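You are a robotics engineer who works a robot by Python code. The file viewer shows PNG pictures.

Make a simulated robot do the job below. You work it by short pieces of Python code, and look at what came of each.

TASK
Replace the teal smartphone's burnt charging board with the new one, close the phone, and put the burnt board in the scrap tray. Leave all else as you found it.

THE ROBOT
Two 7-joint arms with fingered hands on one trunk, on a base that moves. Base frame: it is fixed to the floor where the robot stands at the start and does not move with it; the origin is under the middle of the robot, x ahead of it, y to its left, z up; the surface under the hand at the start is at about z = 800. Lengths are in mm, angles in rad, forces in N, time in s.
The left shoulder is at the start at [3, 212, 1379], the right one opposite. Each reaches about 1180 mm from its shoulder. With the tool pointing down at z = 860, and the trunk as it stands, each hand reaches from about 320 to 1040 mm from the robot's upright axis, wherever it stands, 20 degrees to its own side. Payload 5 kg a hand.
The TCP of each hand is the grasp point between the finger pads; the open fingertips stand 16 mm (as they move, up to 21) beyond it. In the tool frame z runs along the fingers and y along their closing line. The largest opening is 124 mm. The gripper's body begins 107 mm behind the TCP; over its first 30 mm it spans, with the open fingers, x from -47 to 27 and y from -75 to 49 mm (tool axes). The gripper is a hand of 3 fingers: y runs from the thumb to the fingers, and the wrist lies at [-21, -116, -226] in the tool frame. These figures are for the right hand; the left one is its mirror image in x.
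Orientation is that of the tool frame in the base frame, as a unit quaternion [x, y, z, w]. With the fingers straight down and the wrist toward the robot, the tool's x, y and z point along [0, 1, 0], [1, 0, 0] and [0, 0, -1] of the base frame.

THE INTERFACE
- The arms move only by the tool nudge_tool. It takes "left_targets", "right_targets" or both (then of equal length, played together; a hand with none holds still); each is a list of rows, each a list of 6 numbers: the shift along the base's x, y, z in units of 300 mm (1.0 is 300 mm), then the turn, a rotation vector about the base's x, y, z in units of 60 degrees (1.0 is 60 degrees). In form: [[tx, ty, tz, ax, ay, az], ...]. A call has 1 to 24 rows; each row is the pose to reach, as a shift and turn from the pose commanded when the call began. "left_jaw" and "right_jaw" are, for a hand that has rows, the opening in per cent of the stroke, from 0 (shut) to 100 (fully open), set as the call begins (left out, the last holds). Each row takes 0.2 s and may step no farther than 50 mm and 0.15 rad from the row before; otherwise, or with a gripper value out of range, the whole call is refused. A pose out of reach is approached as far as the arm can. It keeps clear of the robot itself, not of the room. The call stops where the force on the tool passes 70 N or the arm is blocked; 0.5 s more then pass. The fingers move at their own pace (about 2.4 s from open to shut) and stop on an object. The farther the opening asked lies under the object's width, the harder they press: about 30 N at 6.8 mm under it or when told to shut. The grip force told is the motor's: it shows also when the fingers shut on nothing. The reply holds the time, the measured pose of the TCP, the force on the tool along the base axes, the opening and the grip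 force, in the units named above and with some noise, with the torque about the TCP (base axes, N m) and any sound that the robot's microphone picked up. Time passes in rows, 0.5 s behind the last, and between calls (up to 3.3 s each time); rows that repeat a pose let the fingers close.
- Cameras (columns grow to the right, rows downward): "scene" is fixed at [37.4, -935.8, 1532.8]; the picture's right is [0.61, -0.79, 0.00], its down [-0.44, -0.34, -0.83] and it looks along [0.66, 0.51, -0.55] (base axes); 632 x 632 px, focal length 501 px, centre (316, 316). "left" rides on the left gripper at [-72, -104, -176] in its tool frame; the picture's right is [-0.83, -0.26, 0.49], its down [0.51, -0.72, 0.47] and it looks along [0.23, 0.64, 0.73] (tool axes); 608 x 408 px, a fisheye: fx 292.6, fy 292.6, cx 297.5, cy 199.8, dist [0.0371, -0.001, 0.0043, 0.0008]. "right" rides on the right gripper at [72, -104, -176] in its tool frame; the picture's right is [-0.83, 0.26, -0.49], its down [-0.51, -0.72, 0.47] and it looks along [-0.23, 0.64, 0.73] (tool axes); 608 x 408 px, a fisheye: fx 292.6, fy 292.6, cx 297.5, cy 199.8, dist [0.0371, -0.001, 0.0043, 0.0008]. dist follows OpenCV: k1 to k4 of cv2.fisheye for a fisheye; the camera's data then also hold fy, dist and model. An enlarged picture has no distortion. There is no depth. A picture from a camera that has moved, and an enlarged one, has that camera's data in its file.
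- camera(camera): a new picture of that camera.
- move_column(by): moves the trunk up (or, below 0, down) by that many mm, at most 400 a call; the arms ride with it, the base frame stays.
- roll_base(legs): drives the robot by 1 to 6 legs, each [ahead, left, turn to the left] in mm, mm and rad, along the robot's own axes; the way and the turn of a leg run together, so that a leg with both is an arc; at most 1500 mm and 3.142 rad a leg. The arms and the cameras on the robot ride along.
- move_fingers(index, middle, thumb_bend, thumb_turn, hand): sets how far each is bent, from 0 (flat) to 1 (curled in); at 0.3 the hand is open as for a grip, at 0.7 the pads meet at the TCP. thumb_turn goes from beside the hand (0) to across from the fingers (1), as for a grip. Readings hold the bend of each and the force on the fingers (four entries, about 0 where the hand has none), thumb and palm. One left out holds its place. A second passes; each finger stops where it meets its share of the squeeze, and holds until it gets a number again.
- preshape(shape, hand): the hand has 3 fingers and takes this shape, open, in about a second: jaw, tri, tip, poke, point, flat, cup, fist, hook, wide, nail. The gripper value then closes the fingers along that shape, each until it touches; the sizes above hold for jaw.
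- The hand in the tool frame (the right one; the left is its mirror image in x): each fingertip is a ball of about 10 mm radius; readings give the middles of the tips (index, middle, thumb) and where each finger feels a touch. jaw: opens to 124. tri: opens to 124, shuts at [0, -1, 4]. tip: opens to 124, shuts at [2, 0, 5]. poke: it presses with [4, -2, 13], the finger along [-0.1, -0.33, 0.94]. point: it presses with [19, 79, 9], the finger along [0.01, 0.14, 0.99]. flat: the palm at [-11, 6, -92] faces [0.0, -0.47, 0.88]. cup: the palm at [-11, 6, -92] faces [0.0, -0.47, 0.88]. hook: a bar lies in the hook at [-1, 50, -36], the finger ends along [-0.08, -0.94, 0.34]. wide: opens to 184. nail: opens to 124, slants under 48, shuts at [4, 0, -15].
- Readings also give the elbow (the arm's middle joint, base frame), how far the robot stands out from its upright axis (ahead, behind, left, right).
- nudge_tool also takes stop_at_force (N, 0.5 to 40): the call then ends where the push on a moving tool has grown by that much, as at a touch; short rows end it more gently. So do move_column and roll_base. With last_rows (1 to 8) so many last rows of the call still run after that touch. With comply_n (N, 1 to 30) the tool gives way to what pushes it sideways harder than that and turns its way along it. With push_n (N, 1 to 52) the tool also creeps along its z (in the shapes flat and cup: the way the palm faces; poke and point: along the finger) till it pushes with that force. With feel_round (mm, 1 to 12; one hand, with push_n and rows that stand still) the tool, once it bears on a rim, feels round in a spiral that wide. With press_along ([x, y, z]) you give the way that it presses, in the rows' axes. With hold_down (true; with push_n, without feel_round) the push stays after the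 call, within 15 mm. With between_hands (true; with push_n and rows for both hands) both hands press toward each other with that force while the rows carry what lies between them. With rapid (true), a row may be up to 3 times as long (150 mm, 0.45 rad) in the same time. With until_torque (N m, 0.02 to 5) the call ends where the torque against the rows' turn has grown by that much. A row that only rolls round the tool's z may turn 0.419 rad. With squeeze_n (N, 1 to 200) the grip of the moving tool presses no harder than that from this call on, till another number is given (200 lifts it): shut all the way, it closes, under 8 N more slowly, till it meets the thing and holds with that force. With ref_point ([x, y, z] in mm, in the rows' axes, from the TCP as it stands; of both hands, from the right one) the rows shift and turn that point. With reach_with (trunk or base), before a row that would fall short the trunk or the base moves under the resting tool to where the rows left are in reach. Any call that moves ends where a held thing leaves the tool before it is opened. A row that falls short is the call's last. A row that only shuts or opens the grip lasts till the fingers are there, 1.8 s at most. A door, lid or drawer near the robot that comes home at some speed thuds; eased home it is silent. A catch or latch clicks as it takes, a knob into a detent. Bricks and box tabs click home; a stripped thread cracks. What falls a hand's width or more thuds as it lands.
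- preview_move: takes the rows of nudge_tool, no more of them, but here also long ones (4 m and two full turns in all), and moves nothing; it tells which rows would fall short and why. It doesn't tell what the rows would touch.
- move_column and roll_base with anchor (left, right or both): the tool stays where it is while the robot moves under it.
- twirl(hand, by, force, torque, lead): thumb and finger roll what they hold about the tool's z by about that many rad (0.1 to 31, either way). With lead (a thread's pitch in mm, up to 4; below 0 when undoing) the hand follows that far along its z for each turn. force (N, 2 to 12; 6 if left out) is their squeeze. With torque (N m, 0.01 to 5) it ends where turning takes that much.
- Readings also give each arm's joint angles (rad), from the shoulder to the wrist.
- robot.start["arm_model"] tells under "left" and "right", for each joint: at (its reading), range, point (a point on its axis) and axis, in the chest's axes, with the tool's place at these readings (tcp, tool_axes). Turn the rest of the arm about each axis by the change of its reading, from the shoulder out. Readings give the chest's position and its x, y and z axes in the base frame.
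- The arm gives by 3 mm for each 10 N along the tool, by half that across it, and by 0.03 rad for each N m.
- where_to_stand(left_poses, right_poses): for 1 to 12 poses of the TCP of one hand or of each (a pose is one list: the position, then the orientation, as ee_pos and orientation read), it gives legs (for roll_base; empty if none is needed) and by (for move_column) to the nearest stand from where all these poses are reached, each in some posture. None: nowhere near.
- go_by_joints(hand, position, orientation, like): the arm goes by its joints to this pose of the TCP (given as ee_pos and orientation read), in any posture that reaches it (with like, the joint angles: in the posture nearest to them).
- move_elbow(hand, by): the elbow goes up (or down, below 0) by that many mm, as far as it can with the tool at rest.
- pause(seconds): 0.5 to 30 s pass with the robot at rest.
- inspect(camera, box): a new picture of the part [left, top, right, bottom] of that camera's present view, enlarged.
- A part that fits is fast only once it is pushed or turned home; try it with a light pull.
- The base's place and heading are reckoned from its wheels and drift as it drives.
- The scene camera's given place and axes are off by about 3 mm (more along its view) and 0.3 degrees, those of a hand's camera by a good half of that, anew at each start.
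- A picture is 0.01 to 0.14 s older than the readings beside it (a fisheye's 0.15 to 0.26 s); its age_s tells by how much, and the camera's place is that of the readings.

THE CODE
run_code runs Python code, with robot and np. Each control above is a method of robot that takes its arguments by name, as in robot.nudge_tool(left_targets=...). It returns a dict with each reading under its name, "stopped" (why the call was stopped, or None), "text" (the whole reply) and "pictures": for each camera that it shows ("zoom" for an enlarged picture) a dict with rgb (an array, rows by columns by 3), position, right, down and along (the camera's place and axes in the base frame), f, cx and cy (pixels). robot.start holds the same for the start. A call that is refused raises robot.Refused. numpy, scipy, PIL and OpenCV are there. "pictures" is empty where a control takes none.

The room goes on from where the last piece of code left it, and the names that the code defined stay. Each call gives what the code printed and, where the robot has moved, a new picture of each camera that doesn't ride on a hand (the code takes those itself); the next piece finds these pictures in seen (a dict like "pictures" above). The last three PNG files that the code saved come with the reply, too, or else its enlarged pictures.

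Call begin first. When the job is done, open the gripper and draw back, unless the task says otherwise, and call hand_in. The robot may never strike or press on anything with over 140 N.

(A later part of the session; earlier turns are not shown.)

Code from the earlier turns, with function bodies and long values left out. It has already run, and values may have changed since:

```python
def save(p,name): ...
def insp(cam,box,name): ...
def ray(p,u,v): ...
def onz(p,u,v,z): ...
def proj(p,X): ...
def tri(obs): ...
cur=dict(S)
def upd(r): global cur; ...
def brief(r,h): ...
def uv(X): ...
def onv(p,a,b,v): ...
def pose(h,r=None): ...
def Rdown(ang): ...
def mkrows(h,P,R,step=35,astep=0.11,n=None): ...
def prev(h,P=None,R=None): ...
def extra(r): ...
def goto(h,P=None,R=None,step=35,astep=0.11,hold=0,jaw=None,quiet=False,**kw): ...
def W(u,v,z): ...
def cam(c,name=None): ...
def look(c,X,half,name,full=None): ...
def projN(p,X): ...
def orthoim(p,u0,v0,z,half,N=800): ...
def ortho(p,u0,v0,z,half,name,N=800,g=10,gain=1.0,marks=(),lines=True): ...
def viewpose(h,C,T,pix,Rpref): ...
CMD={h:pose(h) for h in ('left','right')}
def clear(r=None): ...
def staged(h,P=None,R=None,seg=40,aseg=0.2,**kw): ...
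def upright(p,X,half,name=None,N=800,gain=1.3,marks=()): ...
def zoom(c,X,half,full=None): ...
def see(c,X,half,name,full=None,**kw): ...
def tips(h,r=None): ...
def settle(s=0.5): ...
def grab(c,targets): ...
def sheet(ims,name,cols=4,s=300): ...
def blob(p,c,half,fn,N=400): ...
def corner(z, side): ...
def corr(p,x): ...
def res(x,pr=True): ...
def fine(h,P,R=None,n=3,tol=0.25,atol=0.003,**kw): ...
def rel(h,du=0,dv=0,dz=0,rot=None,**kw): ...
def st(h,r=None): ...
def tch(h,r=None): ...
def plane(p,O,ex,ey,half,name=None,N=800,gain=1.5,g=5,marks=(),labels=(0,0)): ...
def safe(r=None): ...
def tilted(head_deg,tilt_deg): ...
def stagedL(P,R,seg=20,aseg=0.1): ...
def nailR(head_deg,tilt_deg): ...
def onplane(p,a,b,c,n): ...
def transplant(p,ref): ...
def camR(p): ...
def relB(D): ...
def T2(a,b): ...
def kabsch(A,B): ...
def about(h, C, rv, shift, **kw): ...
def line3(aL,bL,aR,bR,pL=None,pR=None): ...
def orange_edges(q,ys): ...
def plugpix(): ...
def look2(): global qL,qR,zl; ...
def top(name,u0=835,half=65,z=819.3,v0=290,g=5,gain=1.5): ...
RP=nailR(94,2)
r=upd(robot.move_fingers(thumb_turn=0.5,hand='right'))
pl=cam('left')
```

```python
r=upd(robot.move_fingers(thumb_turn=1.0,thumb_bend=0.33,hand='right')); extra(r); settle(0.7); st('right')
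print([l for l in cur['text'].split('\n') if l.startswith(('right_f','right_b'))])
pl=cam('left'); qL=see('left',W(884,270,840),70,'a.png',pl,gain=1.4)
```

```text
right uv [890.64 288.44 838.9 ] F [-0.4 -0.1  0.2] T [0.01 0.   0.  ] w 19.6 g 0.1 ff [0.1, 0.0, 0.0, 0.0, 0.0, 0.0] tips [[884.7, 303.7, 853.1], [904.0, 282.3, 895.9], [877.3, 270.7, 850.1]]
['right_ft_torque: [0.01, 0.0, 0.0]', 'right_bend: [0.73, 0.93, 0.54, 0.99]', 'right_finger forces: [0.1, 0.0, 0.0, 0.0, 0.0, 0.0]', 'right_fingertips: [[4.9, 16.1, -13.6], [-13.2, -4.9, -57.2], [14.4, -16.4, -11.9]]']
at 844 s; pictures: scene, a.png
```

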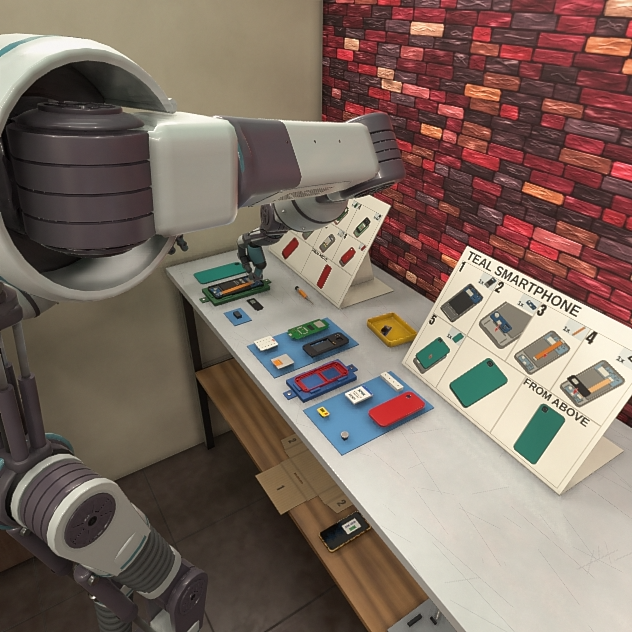

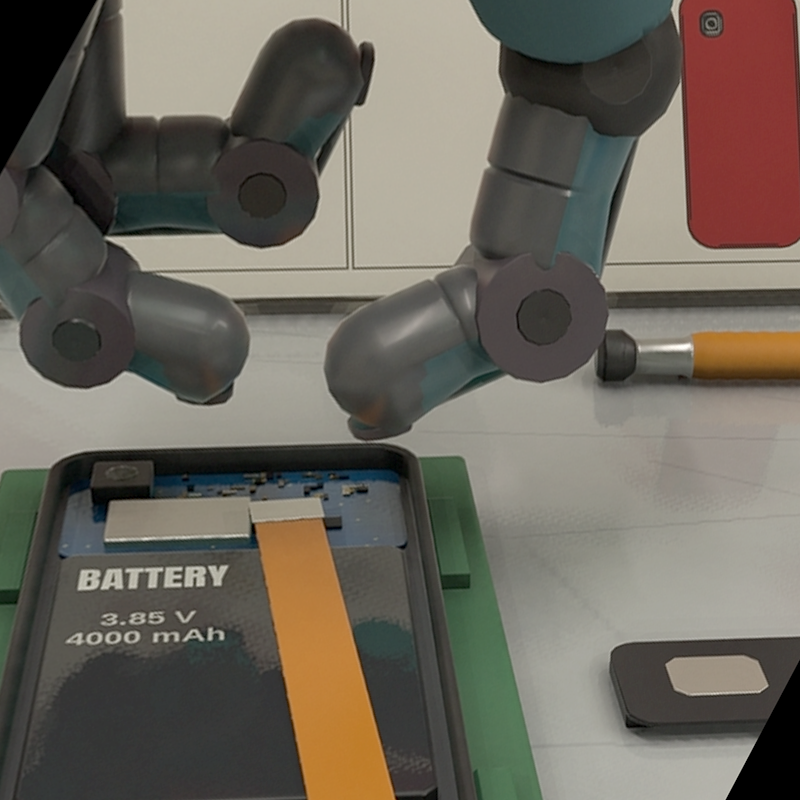

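```python
for i in range(3):
    settle(1.0); print([l for l in cur['text'].split('\n') if l.startswith(('right_fingert','right_b'))])
r=upd(robot.move_fingers(thumb_bend=0.3,hand='right')); extra(r); settle(1)
print([l for l in cur['text'].split('\n') if l.startswith(('right_fingert','right_b'))]); st('right')
pl=cam('left'); qL=see('left',W(884,270,840),70,'a.png',pl,gain=1.4)
```

```text
['right_bend: [0.73, 0.93, 0.54, 0.98]', 'right_fingertips: [[4.9, 16.1, -13.6], [-13.2, -4.9, -57.2], [15.7, -21.7, -9.4]]']
['right_bend: [0.73, 0.93, 0.54, 0.98]', 'right_fingertips: [[4.9, 16.1, -13.6], [-13.2, -4.9, -57.2], [16.0, -25.5, -6.9]]']
['right_bend: [0.73, 0.93, 0.54, 0.98]', 'right_fingertips: [[4.9, 16.1, -13.6], [-13.2, -4.9, -57.2], [16.8, -28.1, -2.8]]']
['right_bend: [0.73, 0.93, 0.34, 0.99]', 'right_fingertips: [[4.9, 16.1, -13.6], [-13.2, -4.9, -57.2], [15.4, -50.0, 2.0]]']
right uv [890.64 288.44 838.9 ] F [-0.2 -0.3 -0.4] T [ 0.01  0.01 -0.02] w 54.3 g 0.0 ff [0.0, 0.0, 0.0, 0.0, 0.0, 0.1] tips [[884.7, 303.7, 853.1], [904.0, 282.3, 895.9], [878.5, 237.7, 835.0]]
at 850 s; pictures: scene, a.png
```

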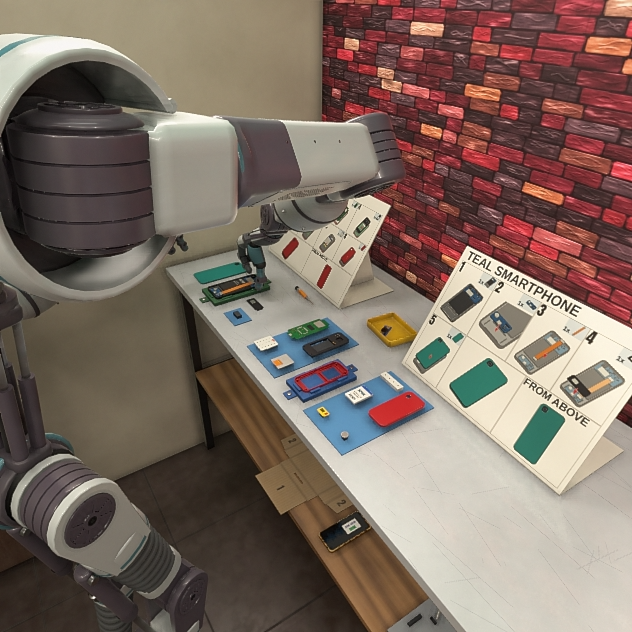

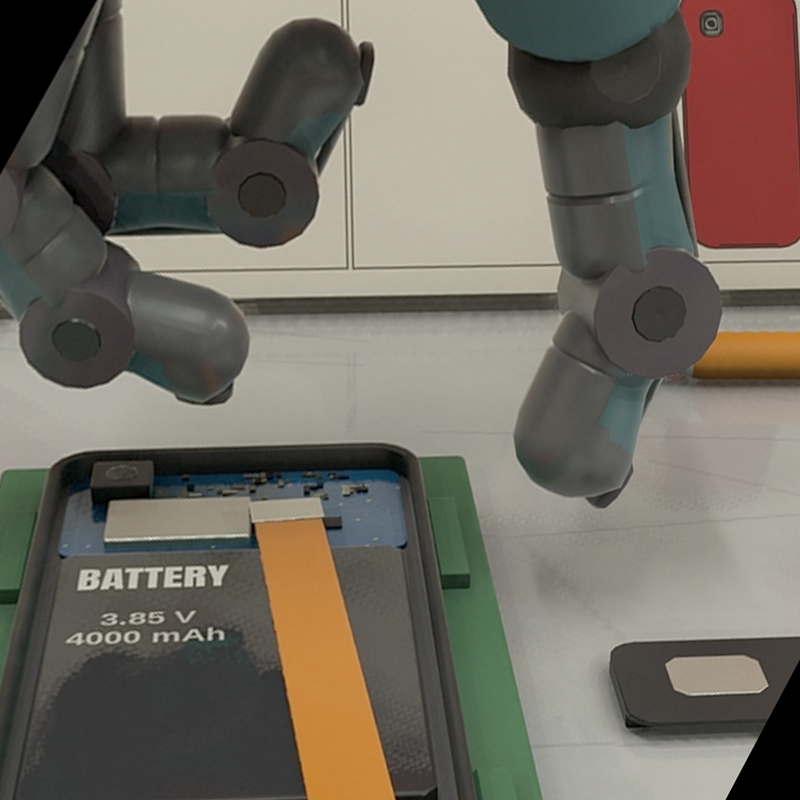

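```python
r=upd(robot.move_fingers(thumb_bend=0.0,hand='right')); extra(r); settle(1.5)
print([l for l in cur['text'].split('\n') if l.startswith(('right_fingert','right_b'))]); st('right')
pl=cam('left'); qL=see('left',W(884,250,840),80,'a.png',pl,gain=1.4)
```

```text
['right_bend: [0.73, 0.93, 0.11, 0.95]', 'right_fingertips: [[4.9, 16.1, -13.6], [-13.2, -4.9, -57.2], [19.0, -89.4, -6.0]]']
right uv [890.64 288.44 838.9 ] F [ 0.3 -0.2  1.1] T [0.02 0.03 0.01] w 90.7 g 0.1 ff [0.0, 0.0, 0.1, 0.0, 0.0, 0.0] tips [[884.7, 303.7, 853.1], [904.0, 282.3, 895.9], [877.4, 197.8, 841.5]]
at 852 s; pictures: scene, a.png
```

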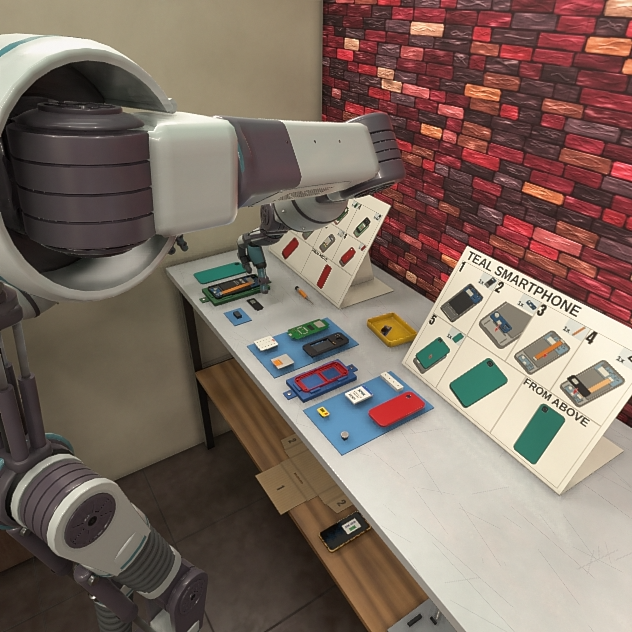

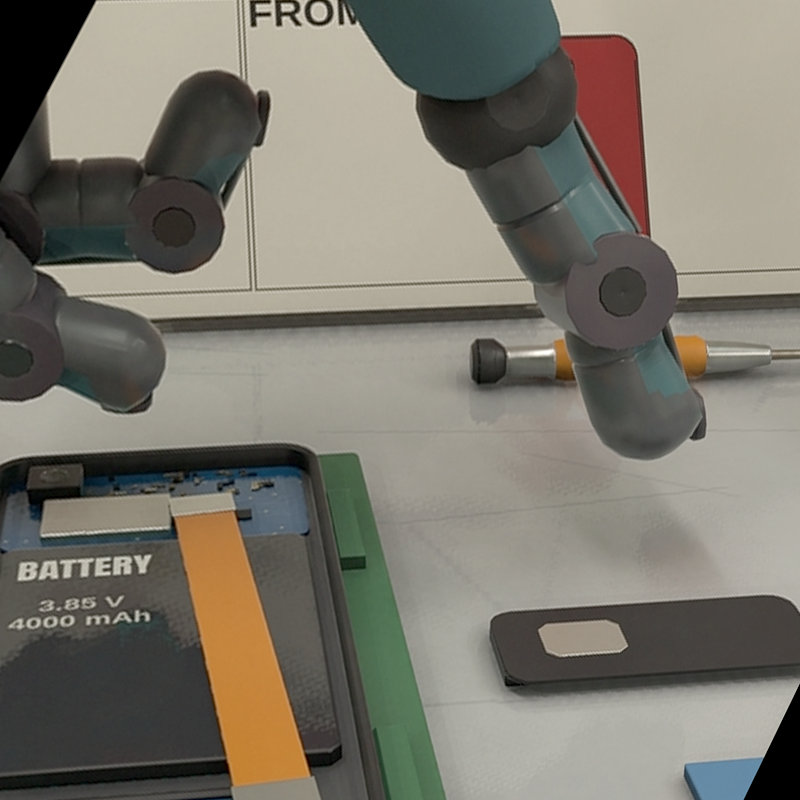

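```python
rel('right',0,0.5,-22,step=4,quiet=True)
r=goto('right',hold=10,push_n=2.5,press_along=[0,0,-1],quiet=True); st('right'); tch('right')
qL=see('left',W(884,288,820),20,'a.png',gain=1.6)
for i in range(3):
    r=rel('right',0,-1.8,0,step=0.5,hold=1,push_n=2.5,press_along=[0,0,-1],quiet=True); st('right'); tch('right')
    if uv(r['right_wrist_force'])[1]>5: break
qL=see('left',W(884,288,820),20,'b.png',gain=1.6)
qR=see('right',W(880,288,820),25,'c.png',gain=1.6)
```

```text
right uv [892.12 289.32 812.3 ] F [0.7 0.4 1.8] T [ 0.03  0.01 -0.04] w 94.3 g 1.7 ff [2.8, 0.0, 0.0, 0.0, 0.1, 0.1] tips [[885.2, 304.6, 828.1], [905.6, 283.2, 869.3], [887.6, 195.1, 815.5]]
  touch [[880.7, 298.7, 817.4], None, None] meanF [0.44 0.34 1.77]
right uv [891.41 288.94 812.4 ] F [-1.1  0.4  2.5] T [ 0.    0.02 -0.05] w 94.4 g 1.3 ff [2.5, 0.0, 0.1, 0.1, 0.1, 0.0] tips [[884.5, 304.3, 828.2], [904.9, 282.8, 869.4], [886.9, 194.7, 815.6]]
  touch [[880.4, 297.5, 818.0], None, None] meanF None
right uv [889.63 286.03 813.1 ] F [-0.4  1.8  2.6] T [0.02 0.02 0.01] w 95.4 g 2.4 ff [4.1, 0.1, 0.0, 0.1, 0.0, 0.0] tips [[883.1, 301.2, 828.9], [903.1, 279.9, 870.1], [885.2, 191.8, 816.3]]
  touch [[881.8, 296.3, 817.9], None, None] meanF None
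right uv [890.64 285.34 814.4 ] F [-1.5  2.9  3.2] T [ 0.    0.05 -0.01] w 96.4 g 2.6 ff [5.0, 0.0, 0.0, 0.0, 0.1, 0.1] tips [[883.9, 302.2, 829.6], [904.1, 279.2, 871.4], [886.2, 191.1, 817.6]]
  touch [[884.5, 296.6, 819.1], None, None] meanF None
at 860 s; pictures: scene, a.png, b.png, c.png
```

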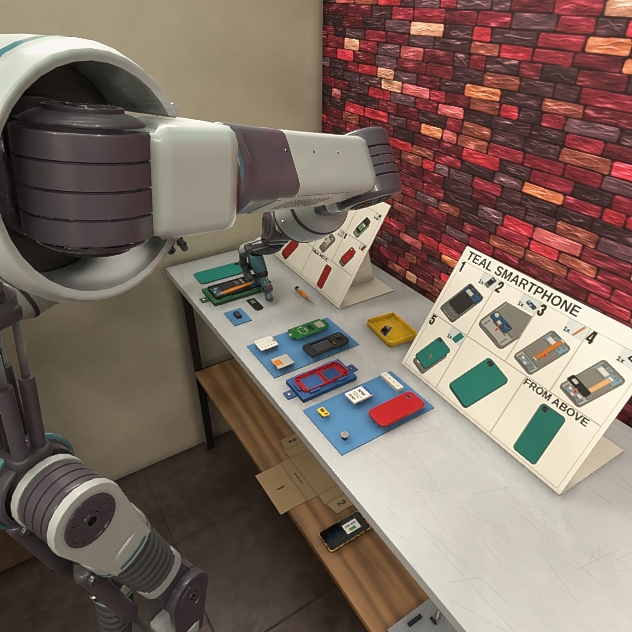

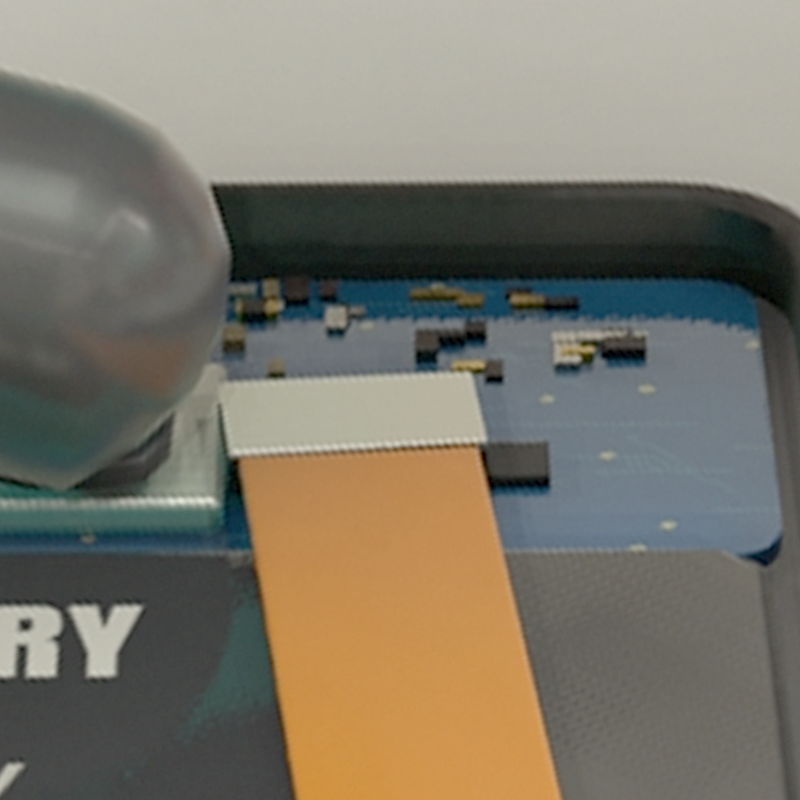

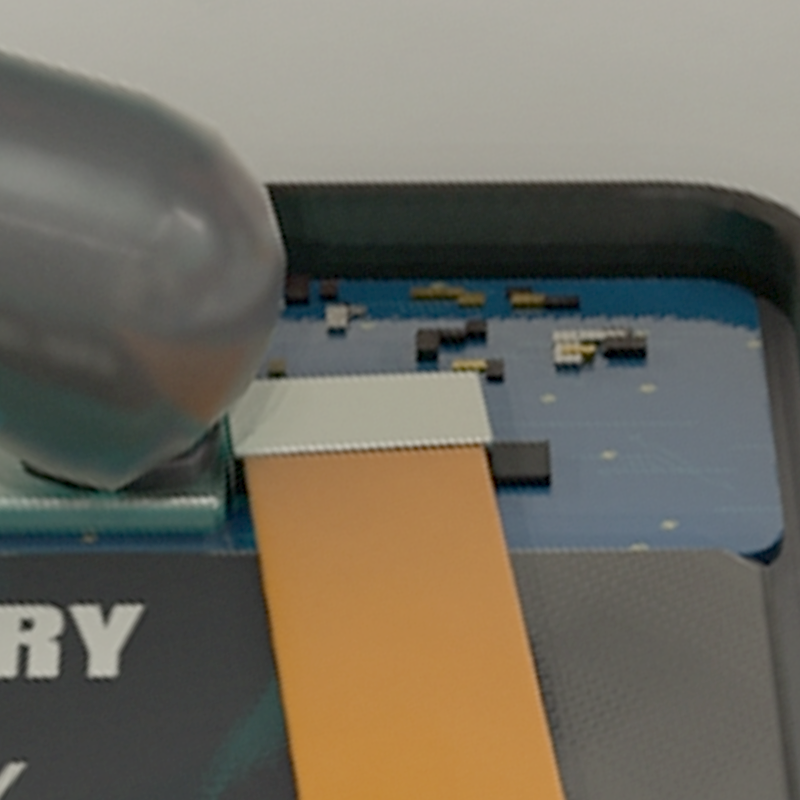

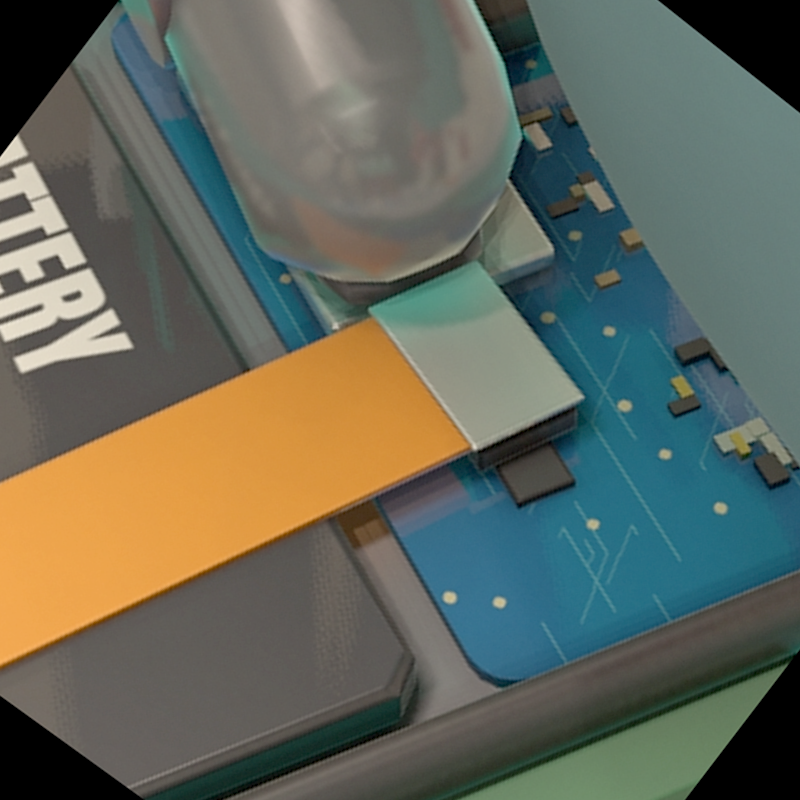

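```python
for i in range(5):
    r=rel('right',0,-1.5,0,step=0.5,hold=1,push_n=3.5,press_along=[0,0,-1],quiet=True); st('right'); tch('right')
    if uv(r['right_wrist_force'])[1]>6 or 'heard' in r['text']: break
qL=see('left',W(884,288,820),20,'a.png',gain=1.6)
qL=see('left',W(820,285,820),40,'b.png',gain=1.6)
qR=see('right',W(880,288,820),25,'c.png',gain=1.6)
```

```text
right uv [889.89 283.35 812.8 ] F [0.  3.9 3.5] T [ 0.05  0.03 -0.02] w 97.5 g 2.9 ff [6.8, 0.0, 0.1, 0.1, 0.1, 0.0] tips [[883.3, 301.1, 827.8], [903.5, 277.2, 869.8], [885.6, 189.1, 816.1]]
  touch [[883.2, 296.1, 818.3], None, None] meanF None
right uv [889.59 281.31 814.  ] F [-0.6  3.   3.5] T [ 0.02  0.03 -0.02] w 97.8 g 3.2 ff [6.9, 0.0, 0.1, 0.1, 0.0, 0.0] tips [[883.3, 300.6, 829.0], [903.2, 275.2, 871.0], [885.3, 187.0, 817.3]]
  touch [[882.5, 294.5, 820.3], None, None] meanF None
right uv [889.42 280.92 814.  ] F [-1.7  2.3  3.1] T [0.06 0.04 0.02] w 99.6 g 3.6 ff [6.7, 0.0, 0.0, 0.0, 0.0, 0.0] tips [[883.1, 301.6, 829.6], [902.9, 274.8, 871.0], [885.3, 186.6, 817.2]]
  touch [[883.5, 296.1, 818.5], None, None] meanF None
right uv [889.83 280.12 812.5 ] F [-1.1  3.3  4.5] T [0.06 0.01 0.  ] w 101.0 g 3.6 ff [6.9, 0.1, 0.0, 0.0, 0.1, 0.1] tips [[884.6, 301.4, 826.1], [903.3, 274.0, 869.5], [885.7, 185.8, 815.7]]
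  touch [[884.6, 296.6, 816.7], None, None] meanF None
right uv [888.83 278.24 814.4 ] F [-1.1  3.2  3.8] T [0.05 0.05 0.02] w 102.0 g 3.7 ff [6.8, 0.0, 0.0, 0.0, 0.0, 0.0] tips [[882.5, 302.0, 827.8], [902.3, 272.0, 871.4], [884.5, 184.0, 817.4]]
  touch [[882.2, 296.1, 817.7], None, None] meanF None
at 865 s; pictures: scene, a.png, b.png, c.png
```

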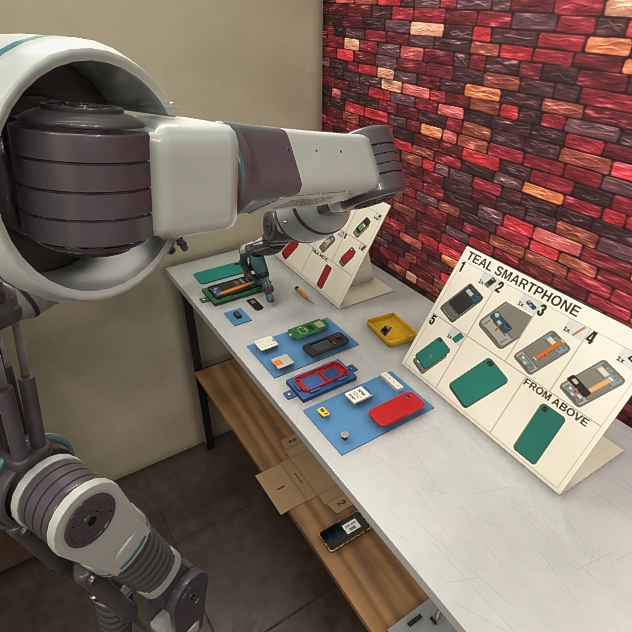

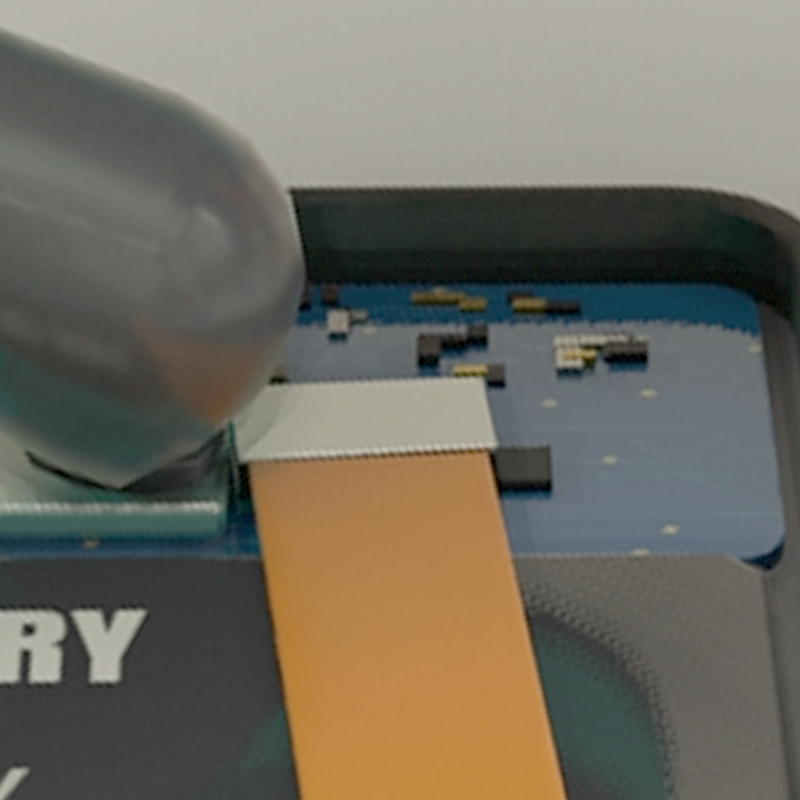

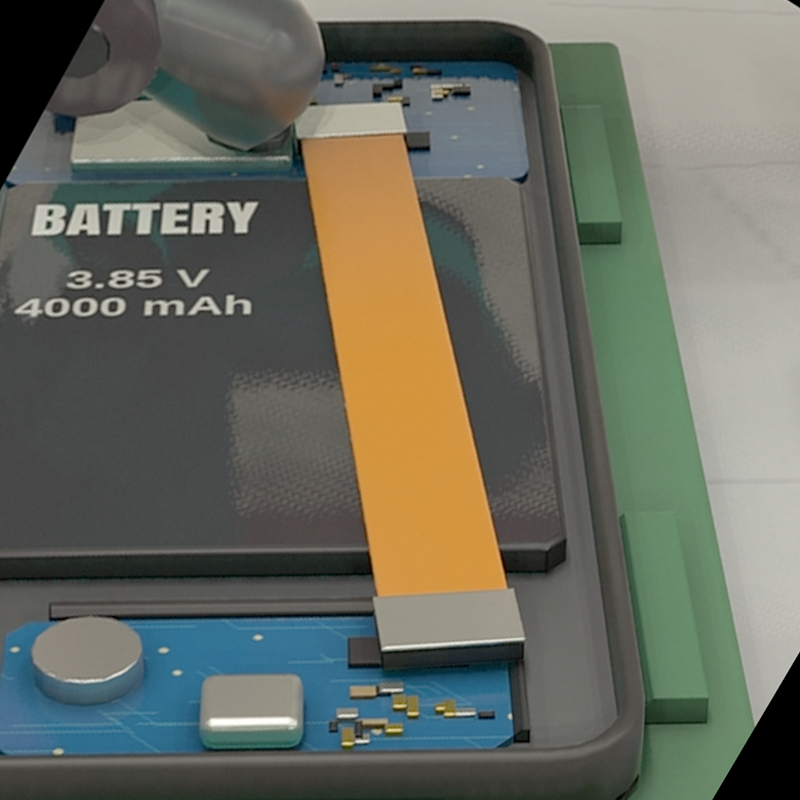

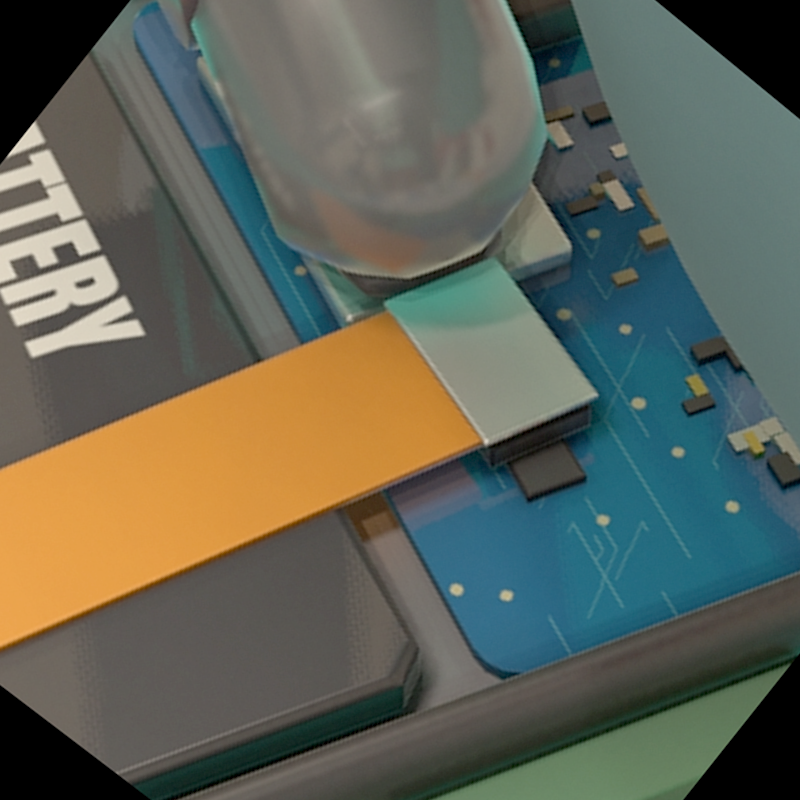

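```python
r=rel('right',0,7,0,step=1,hold=2,push_n=3,press_along=[0,0,-1],quiet=True); st('right')
r=goto('right',hold=4,squeeze_n=7,push_n=3,press_along=[0,0,-1],quiet=True); st('right')
for i in range(5):
    r=rel('right',0,-1.5,0,step=0.5,hold=1,push_n=4,press_along=[0,0,-1],quiet=True); st('right'); tch('right')
    if uv(r['right_wrist_force'])[1]>6 or 'heard' in r['text']: break
qL=see('left',W(884,288,820),20,'a.png',gain=1.6)
qL=see('left',W(820,285,820),40,'b.png',gain=1.6)
qR=see('right',W(880,288,820),25,'c.png',gain=1.6)
```

```text
right uv [891.18 282.76 814.3 ] F [-0.3 -0.4  2.2] T [ 0.04  0.01 -0.02] w 100.3 g 1.9 ff [2.9, 0.0, 0.1, 0.1, 0.0, 0.0] tips [[885.0, 303.5, 828.9], [904.8, 276.7, 871.3], [887.1, 188.5, 817.6]]
right uv [891.31 282.71 813.9 ] F [ 1.  -0.1  2.8] T [ 0.01  0.03 -0.03] w 102.8 g 1.1 ff [2.6, 0.0, 0.0, 0.1, 0.1, 0.0] tips [[885.2, 303.4, 828.5], [904.9, 276.6, 870.9], [894.5, 186.4, 819.4]]
right uv [890.67 281.29 812.8 ] F [-0.4  0.9  5.3] T [ 0.08  0.05 -0.02] w 104.1 g 3.0 ff [4.4, 0.1, 0.0, 0.0, 0.1, 0.0] tips [[884.0, 301.7, 828.7], [904.3, 275.2, 869.8], [894.2, 183.7, 817.7]]
  touch [[879.9, 297.6, 818.4], None, None] meanF None
right uv [890.86 281.36 812.8 ] F [0.4 2.5 3.6] T [0.09 0.11 0.  ] w 104.1 g 2.0 ff [4.2, 0.1, 0.0, 0.0, 0.0, 0.1] tips [[884.4, 302.8, 827.8], [904.5, 275.3, 869.8], [895.4, 183.6, 817.9]]
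  touch [[879.8, 296.7, 818.2], None, None] meanF None
right uv [892.29 280.4  812.5 ] F [-0.7  2.2  4. ] T [ 0.06  0.02 -0.05] w 104.0 g 1.9 ff [4.5, 0.1, 0.1, 0.0, 0.0, 0.0] tips [[885.8, 301.9, 827.5], [905.9, 274.3, 869.5], [896.9, 182.6, 817.6]]
  touch [[882.7, 296.3, 817.4], None, None] meanF None
right uv [890.98 279.91 813.2 ] F [0.9 3.  4.5] T [ 0.06  0.06 -0.04] w 104.8 g 2.8 ff [5.6, 0.0, 0.0, 0.1, 0.0, 0.1] tips [[886.0, 302.2, 828.3], [904.6, 273.7, 870.2], [894.5, 182.6, 818.2]]
  touch [[883.8, 296.9, 818.2], None, None] meanF None
right uv [891.05 278.01 814.4 ] F [0.4 3.1 3.9] T [0.08 0.03 0.  ] w 105.7 g 3.0 ff [6.0, 0.1, 0.1, 0.0, 0.1, 0.0] tips [[885.7, 300.6, 828.5], [904.6, 271.8, 871.4], [894.8, 180.7, 819.3]]
  touch [[884.2, 296.0, 819.3], None, None] meanF None
at 874 s; pictures: scene, a.png, b.png, c.png
```

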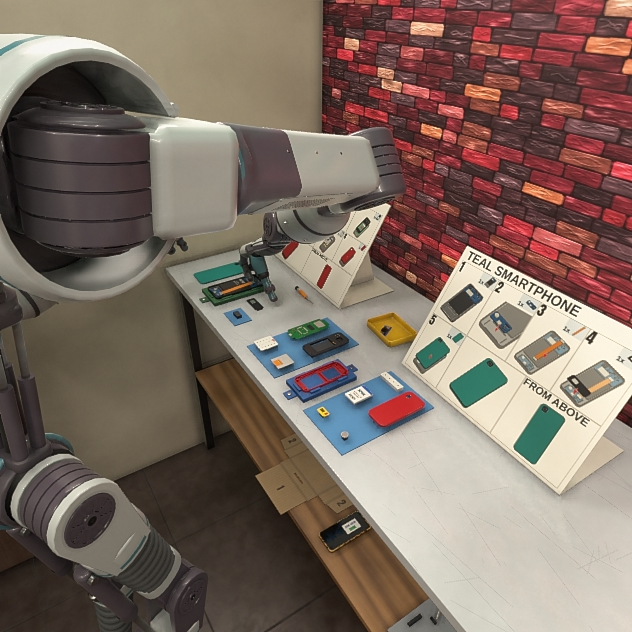

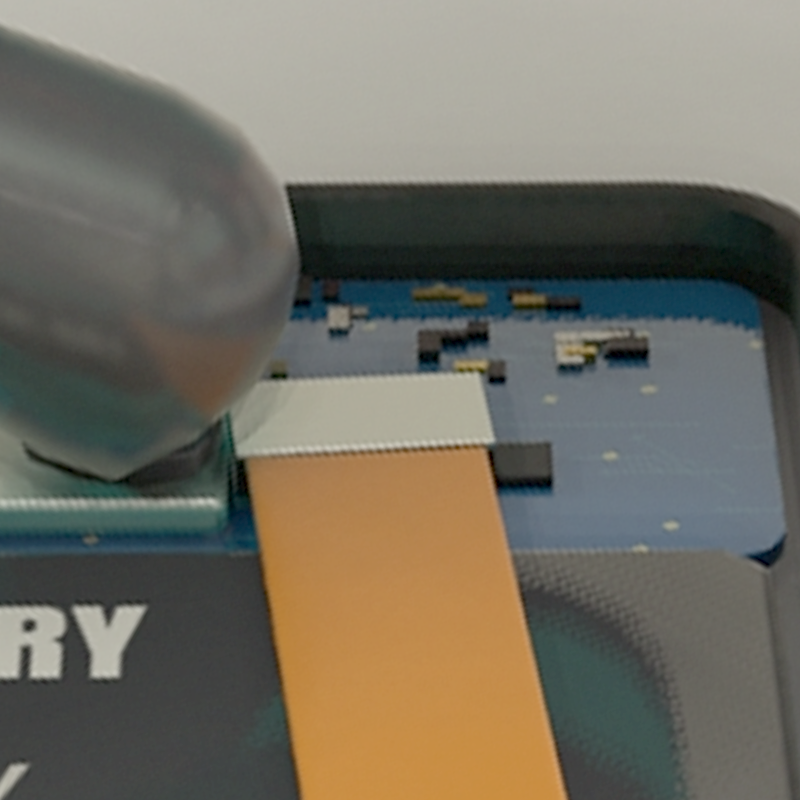

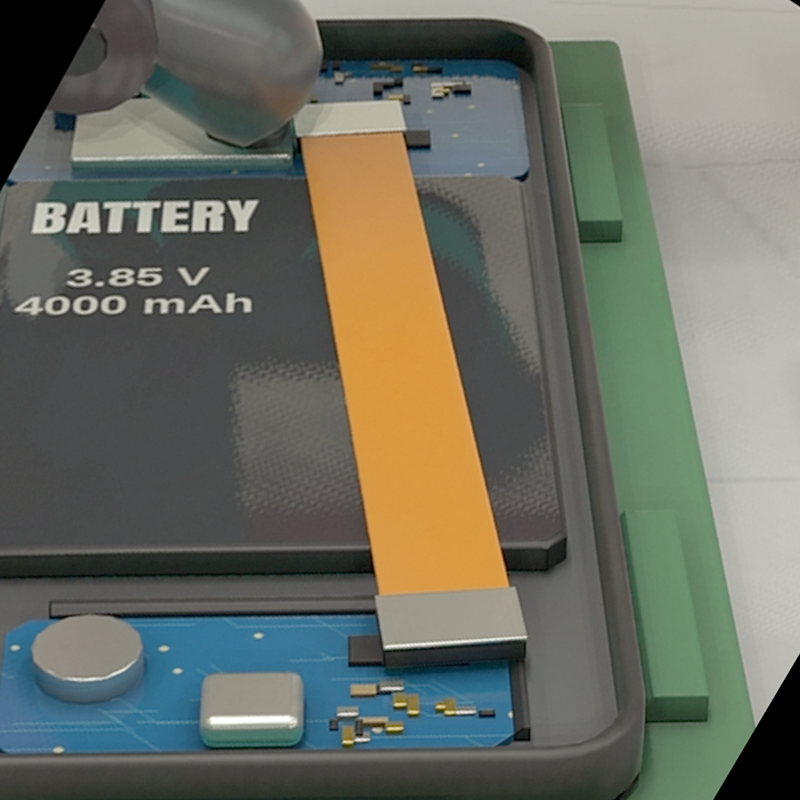

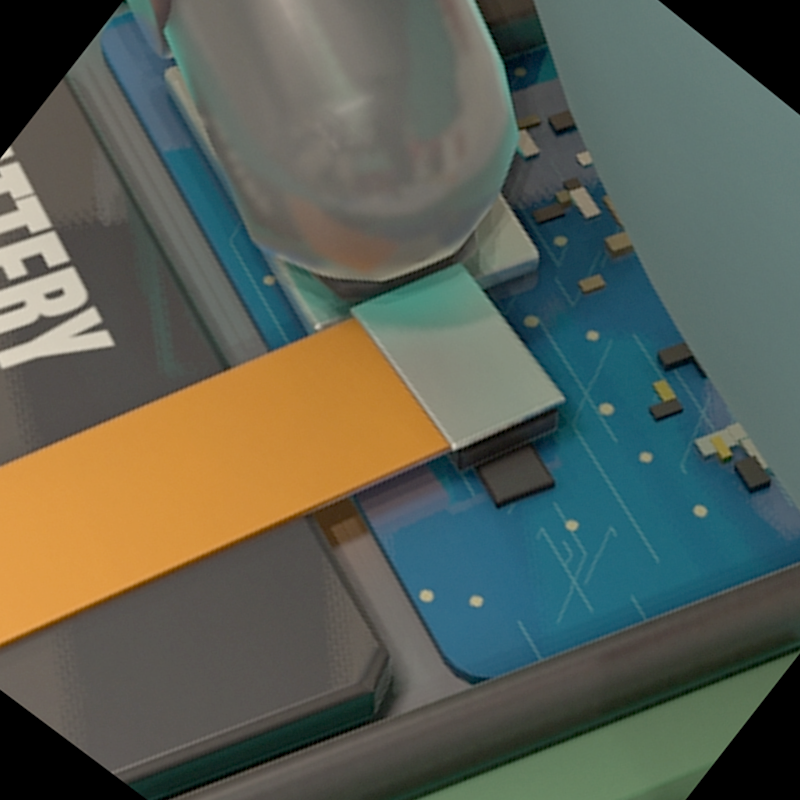

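```python
r=rel('right',0,5,0,step=1,push_n=2,press_along=[0,0,-1],quiet=True)
rel('right',0,2,6,step=1.5,quiet=True); rel('right',0,4,30,step=8,quiet=True)
r=upd(robot.preshape(shape='nail',hand='right')); extra(r)
RP=nailR(95,2)
goto('right',W(890,289.6,845),RP,jaw=8,squeeze_n=5,hold=12,quiet=True); st('right')
goto('right',W(890,289.6,821),RP,step=6,quiet=True)
rel('right',0,0,-4,step=1.5,hold=2,quiet=True); st('right')
qL=see('left',W(884,288,820),20,'a.png',gain=1.6)
qR=see('right',W(880,288,820),25,'b.png',gain=1.6)
```

```text
right uv [887.62 288.79 844.4 ] F [-0.3  0.5  0.2] T [-0.02 -0.02 -0.02] w 10.3 g 0.2 ff [0.0, 0.1, 0.0, 0.0, 0.0, 0.1] tips [[880.6, 300.6, 858.8], [901.5, 284.3, 900.8], [886.4, 272.1, 861.2]]
right uv [889.17 289.49 816.  ] F [ 0.2 -0.2  0.3] T [0.03 0.   0.  ] w 10.0 g 0.1 ff [0.0, 0.0, 0.0, 0.1, 0.0, 0.0] tips [[882.5, 303.3, 830.7], [903.1, 285.0, 872.4], [888.6, 272.8, 832.0]]
at 885 s; pictures: scene, a.png, b.png
```

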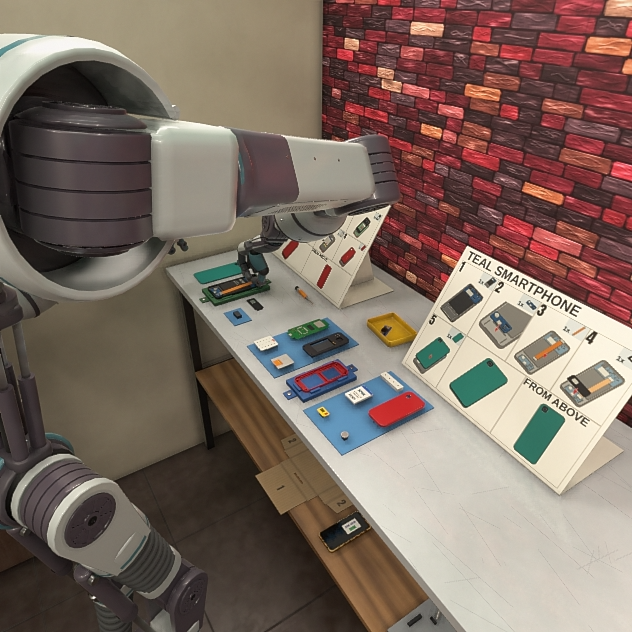

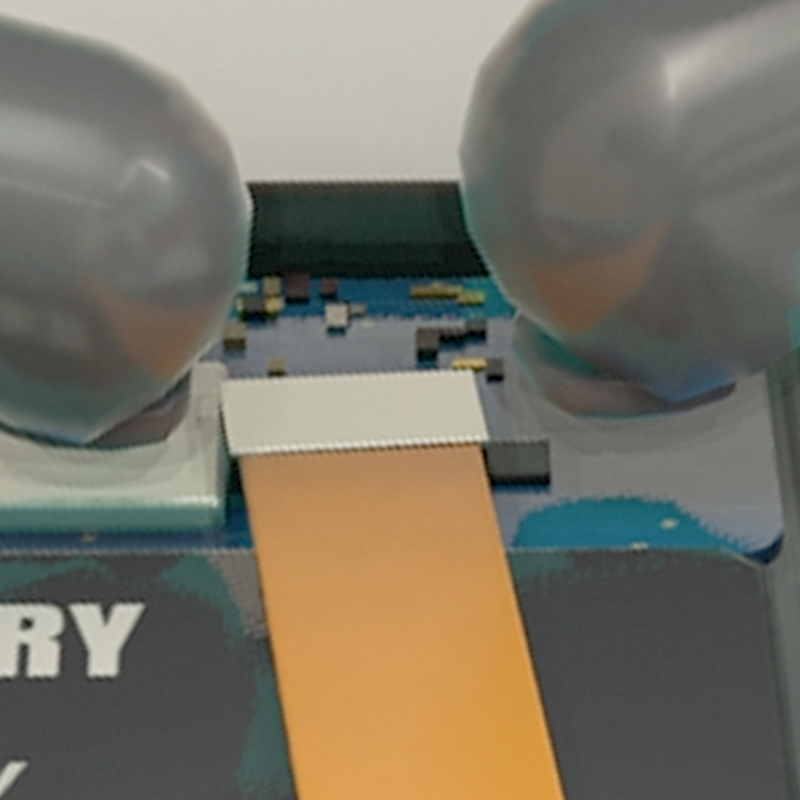

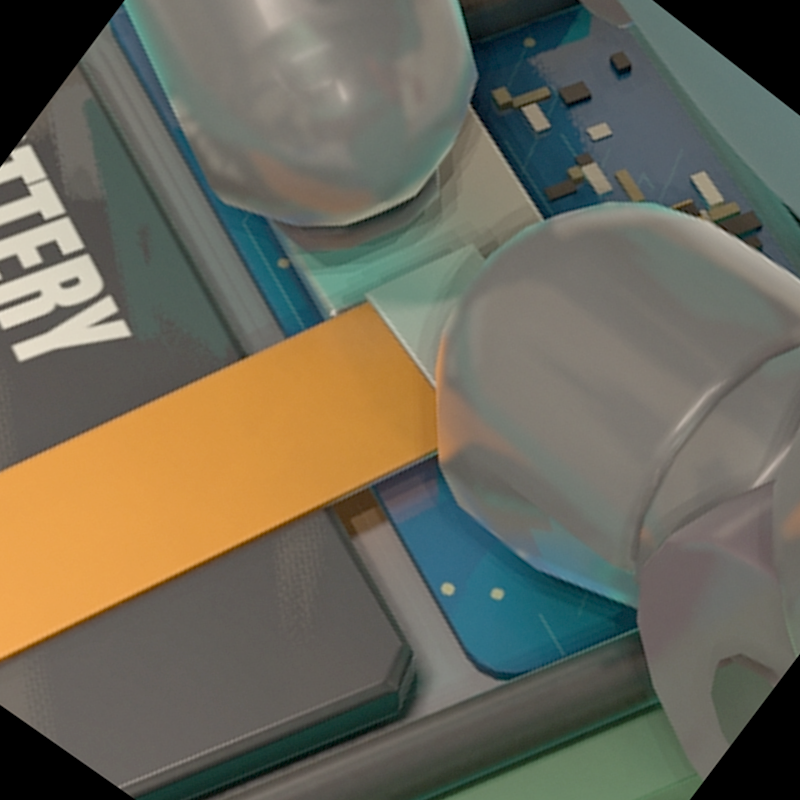

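```python
rel('right',0,0,-1.5,step=0.7,quiet=True)
r=goto('right',hold=8,push_n=2,press_along=[0,0,-1],quiet=True); st('right'); tch('right')
qL=see('left',W(884,288,820),20,'a.png',gain=1.6)
r=goto('right',hold=10,jaw=0,squeeze_n=5,push_n=1.5,press_along=[0,0,-1],quiet=True); st('right'); tch('right')
qL=see('left',W(884,288,820),20,'b.png',gain=1.6)
qR=see('right',W(880,288,820),25,'c.png',gain=1.6)
```

```text
right uv [886.17 288.67 813.2 ] F [-0.4  0.7  2.4] T [-0.04 -0.    0.  ] w 9.9 g 0.3 ff [0.0, 0.0, 0.0, 0.1, 1.6, 0.0] tips [[879.5, 302.5, 827.8], [900.1, 284.3, 869.6], [886.0, 271.6, 829.1]]
  touch [None, None, [886.9, 264.7, 820.5]] meanF [ 0.   -0.03  1.61]
right uv [886.66 289.93 813.  ] F [0.1 1.  2.4] T [ 0.01  0.   -0.01] w 5.1 g 5.3 ff [5.3, 0.0, 0.0, 0.1, 4.8, 0.0] tips [[879.6, 301.3, 828.4], [900.9, 284.8, 881.5], [884.8, 275.0, 828.4]]
  touch [[881.7, 295.9, 819.2], None, [886.0, 282.5, 818.9]] meanF [-0.04  0.98  1.5 ]
at 891 s; pictures: scene, a.png, b.png, c.png
```

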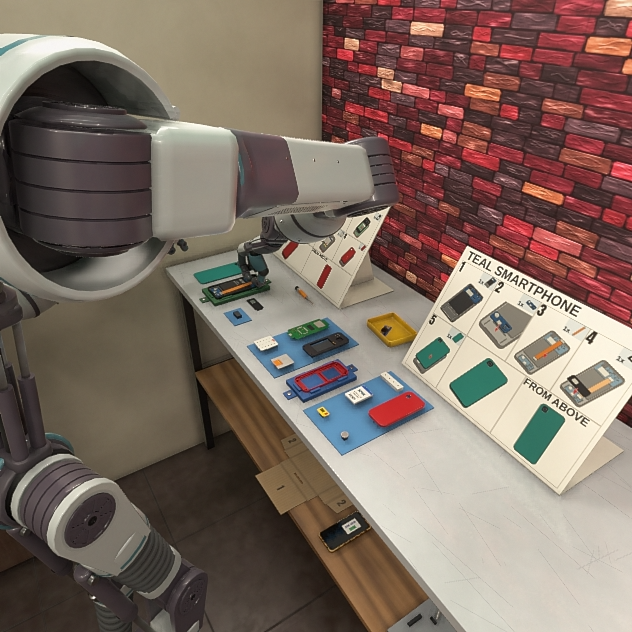

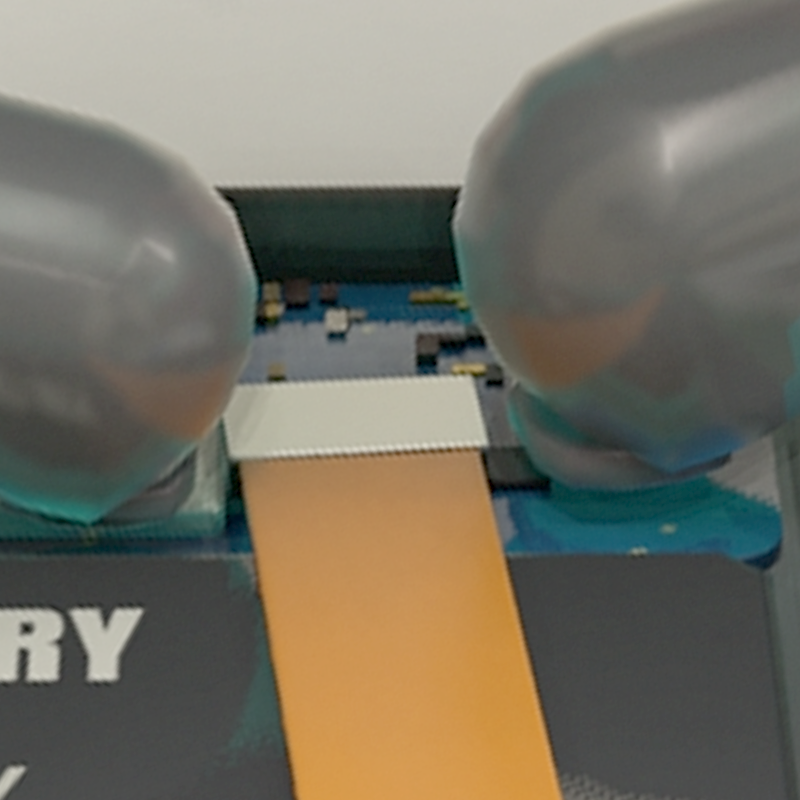

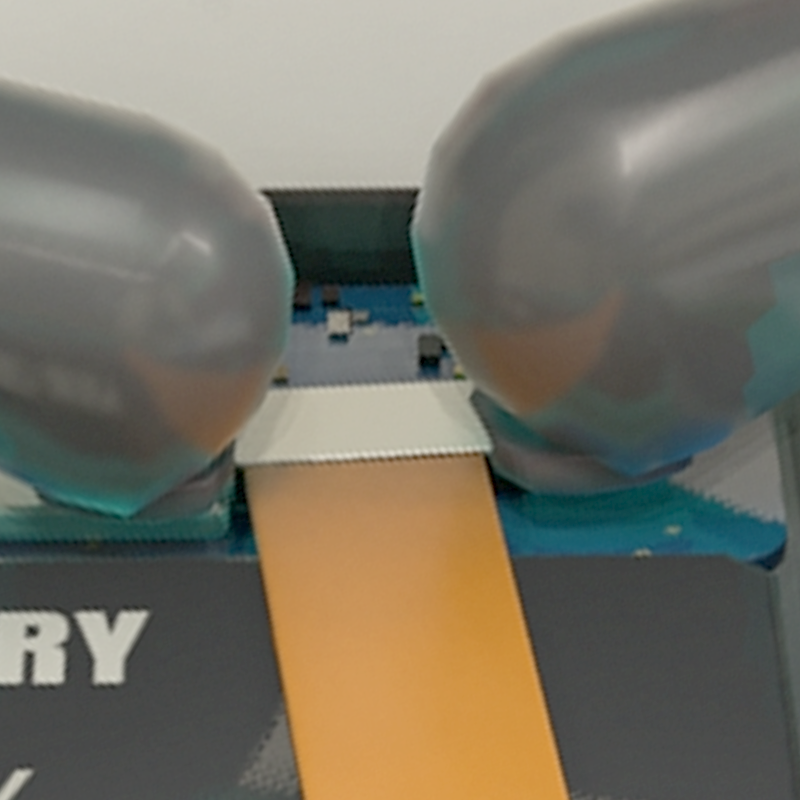

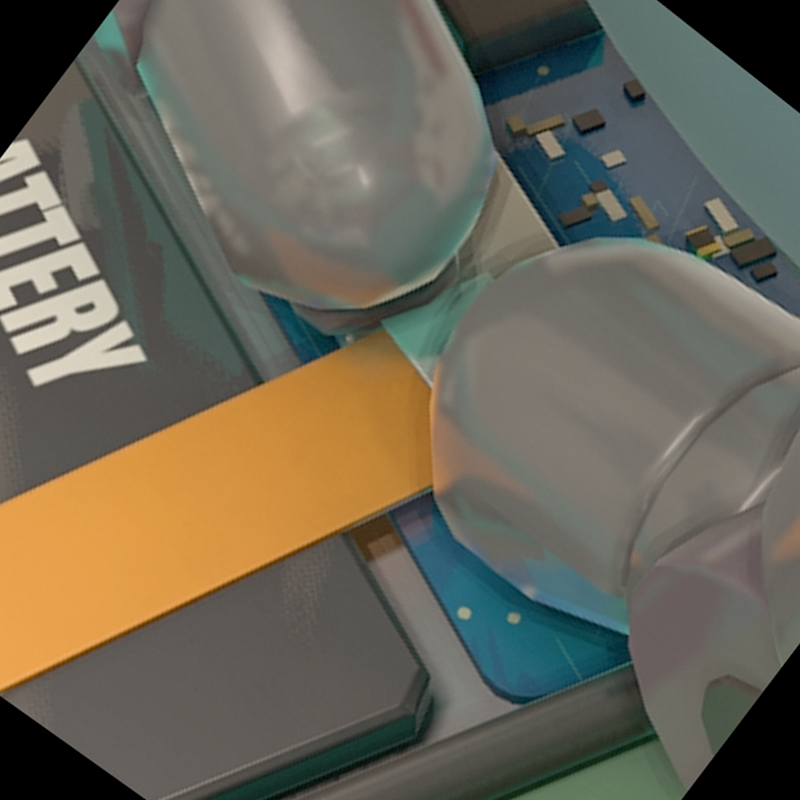

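```python
CMD['right']=pose('right')
rel('right',0,0,1.2,step=0.6,jaw=7,hold=3,quiet=True)
rel('right',3.2,0.3,0,step=0.8,hold=1,quiet=True); st('right')
rel('right',0,0,-1.5,step=0.5,hold=2,quiet=True); st('right'); tch('right')
qR=see('right',W(880,288,820),25,'a.png',gain=1.6)
r=goto('right',hold=8,jaw=0,squeeze_n=5,push_n=1.5,press_along=[0,0,-1],quiet=True); st('right'); tch('right')
qL=see('left',W(884,288,820),20,'b.png',gain=1.6)
qR=see('right',W(880,288,820),25,'c.png',gain=1.6)
```

```text
right uv [891.92 291.27 812.3 ] F [0.4 0.4 1.2] T [ 0.04 -0.   -0.01] w 8.5 g 0.1 ff [0.0, 0.0, 0.1, 0.0, 0.0, 0.0] tips [[885.6, 304.3, 827.6], [906.7, 286.6, 869.2], [890.6, 275.0, 827.9]]
right uv [892.21 291.07 811.9 ] F [-0.4 -0.3  1.8] T [-0.02  0.    0.01] w 8.7 g 0.2 ff [0.3, 0.0, 0.0, 0.1, 0.4, 0.0] tips [[885.9, 304.1, 827.2], [907.0, 286.4, 868.8], [890.8, 274.8, 827.5]]
  touch [[880.7, 297.7, 816.3], None, [891.9, 266.7, 819.5]] meanF [0.23 0.02 1.3 ]
right uv [892.39 291.45 812.  ] F [-0.5  0.1  2.9] T [0.01 0.04 0.  ] w 5.2 g 4.6 ff [6.2, 0.1, 0.1, 0.0, 3.8, 0.0] tips [[886.1, 303.0, 826.4], [907.0, 286.4, 879.2], [890.7, 276.7, 828.0]]
  touch [[887.3, 297.0, 818.8], None, [889.6, 284.0, 817.9]] meanF [-0.55  1.27  1.65]
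at 897 s; pictures: scene, a.png, b.png, c.png
```

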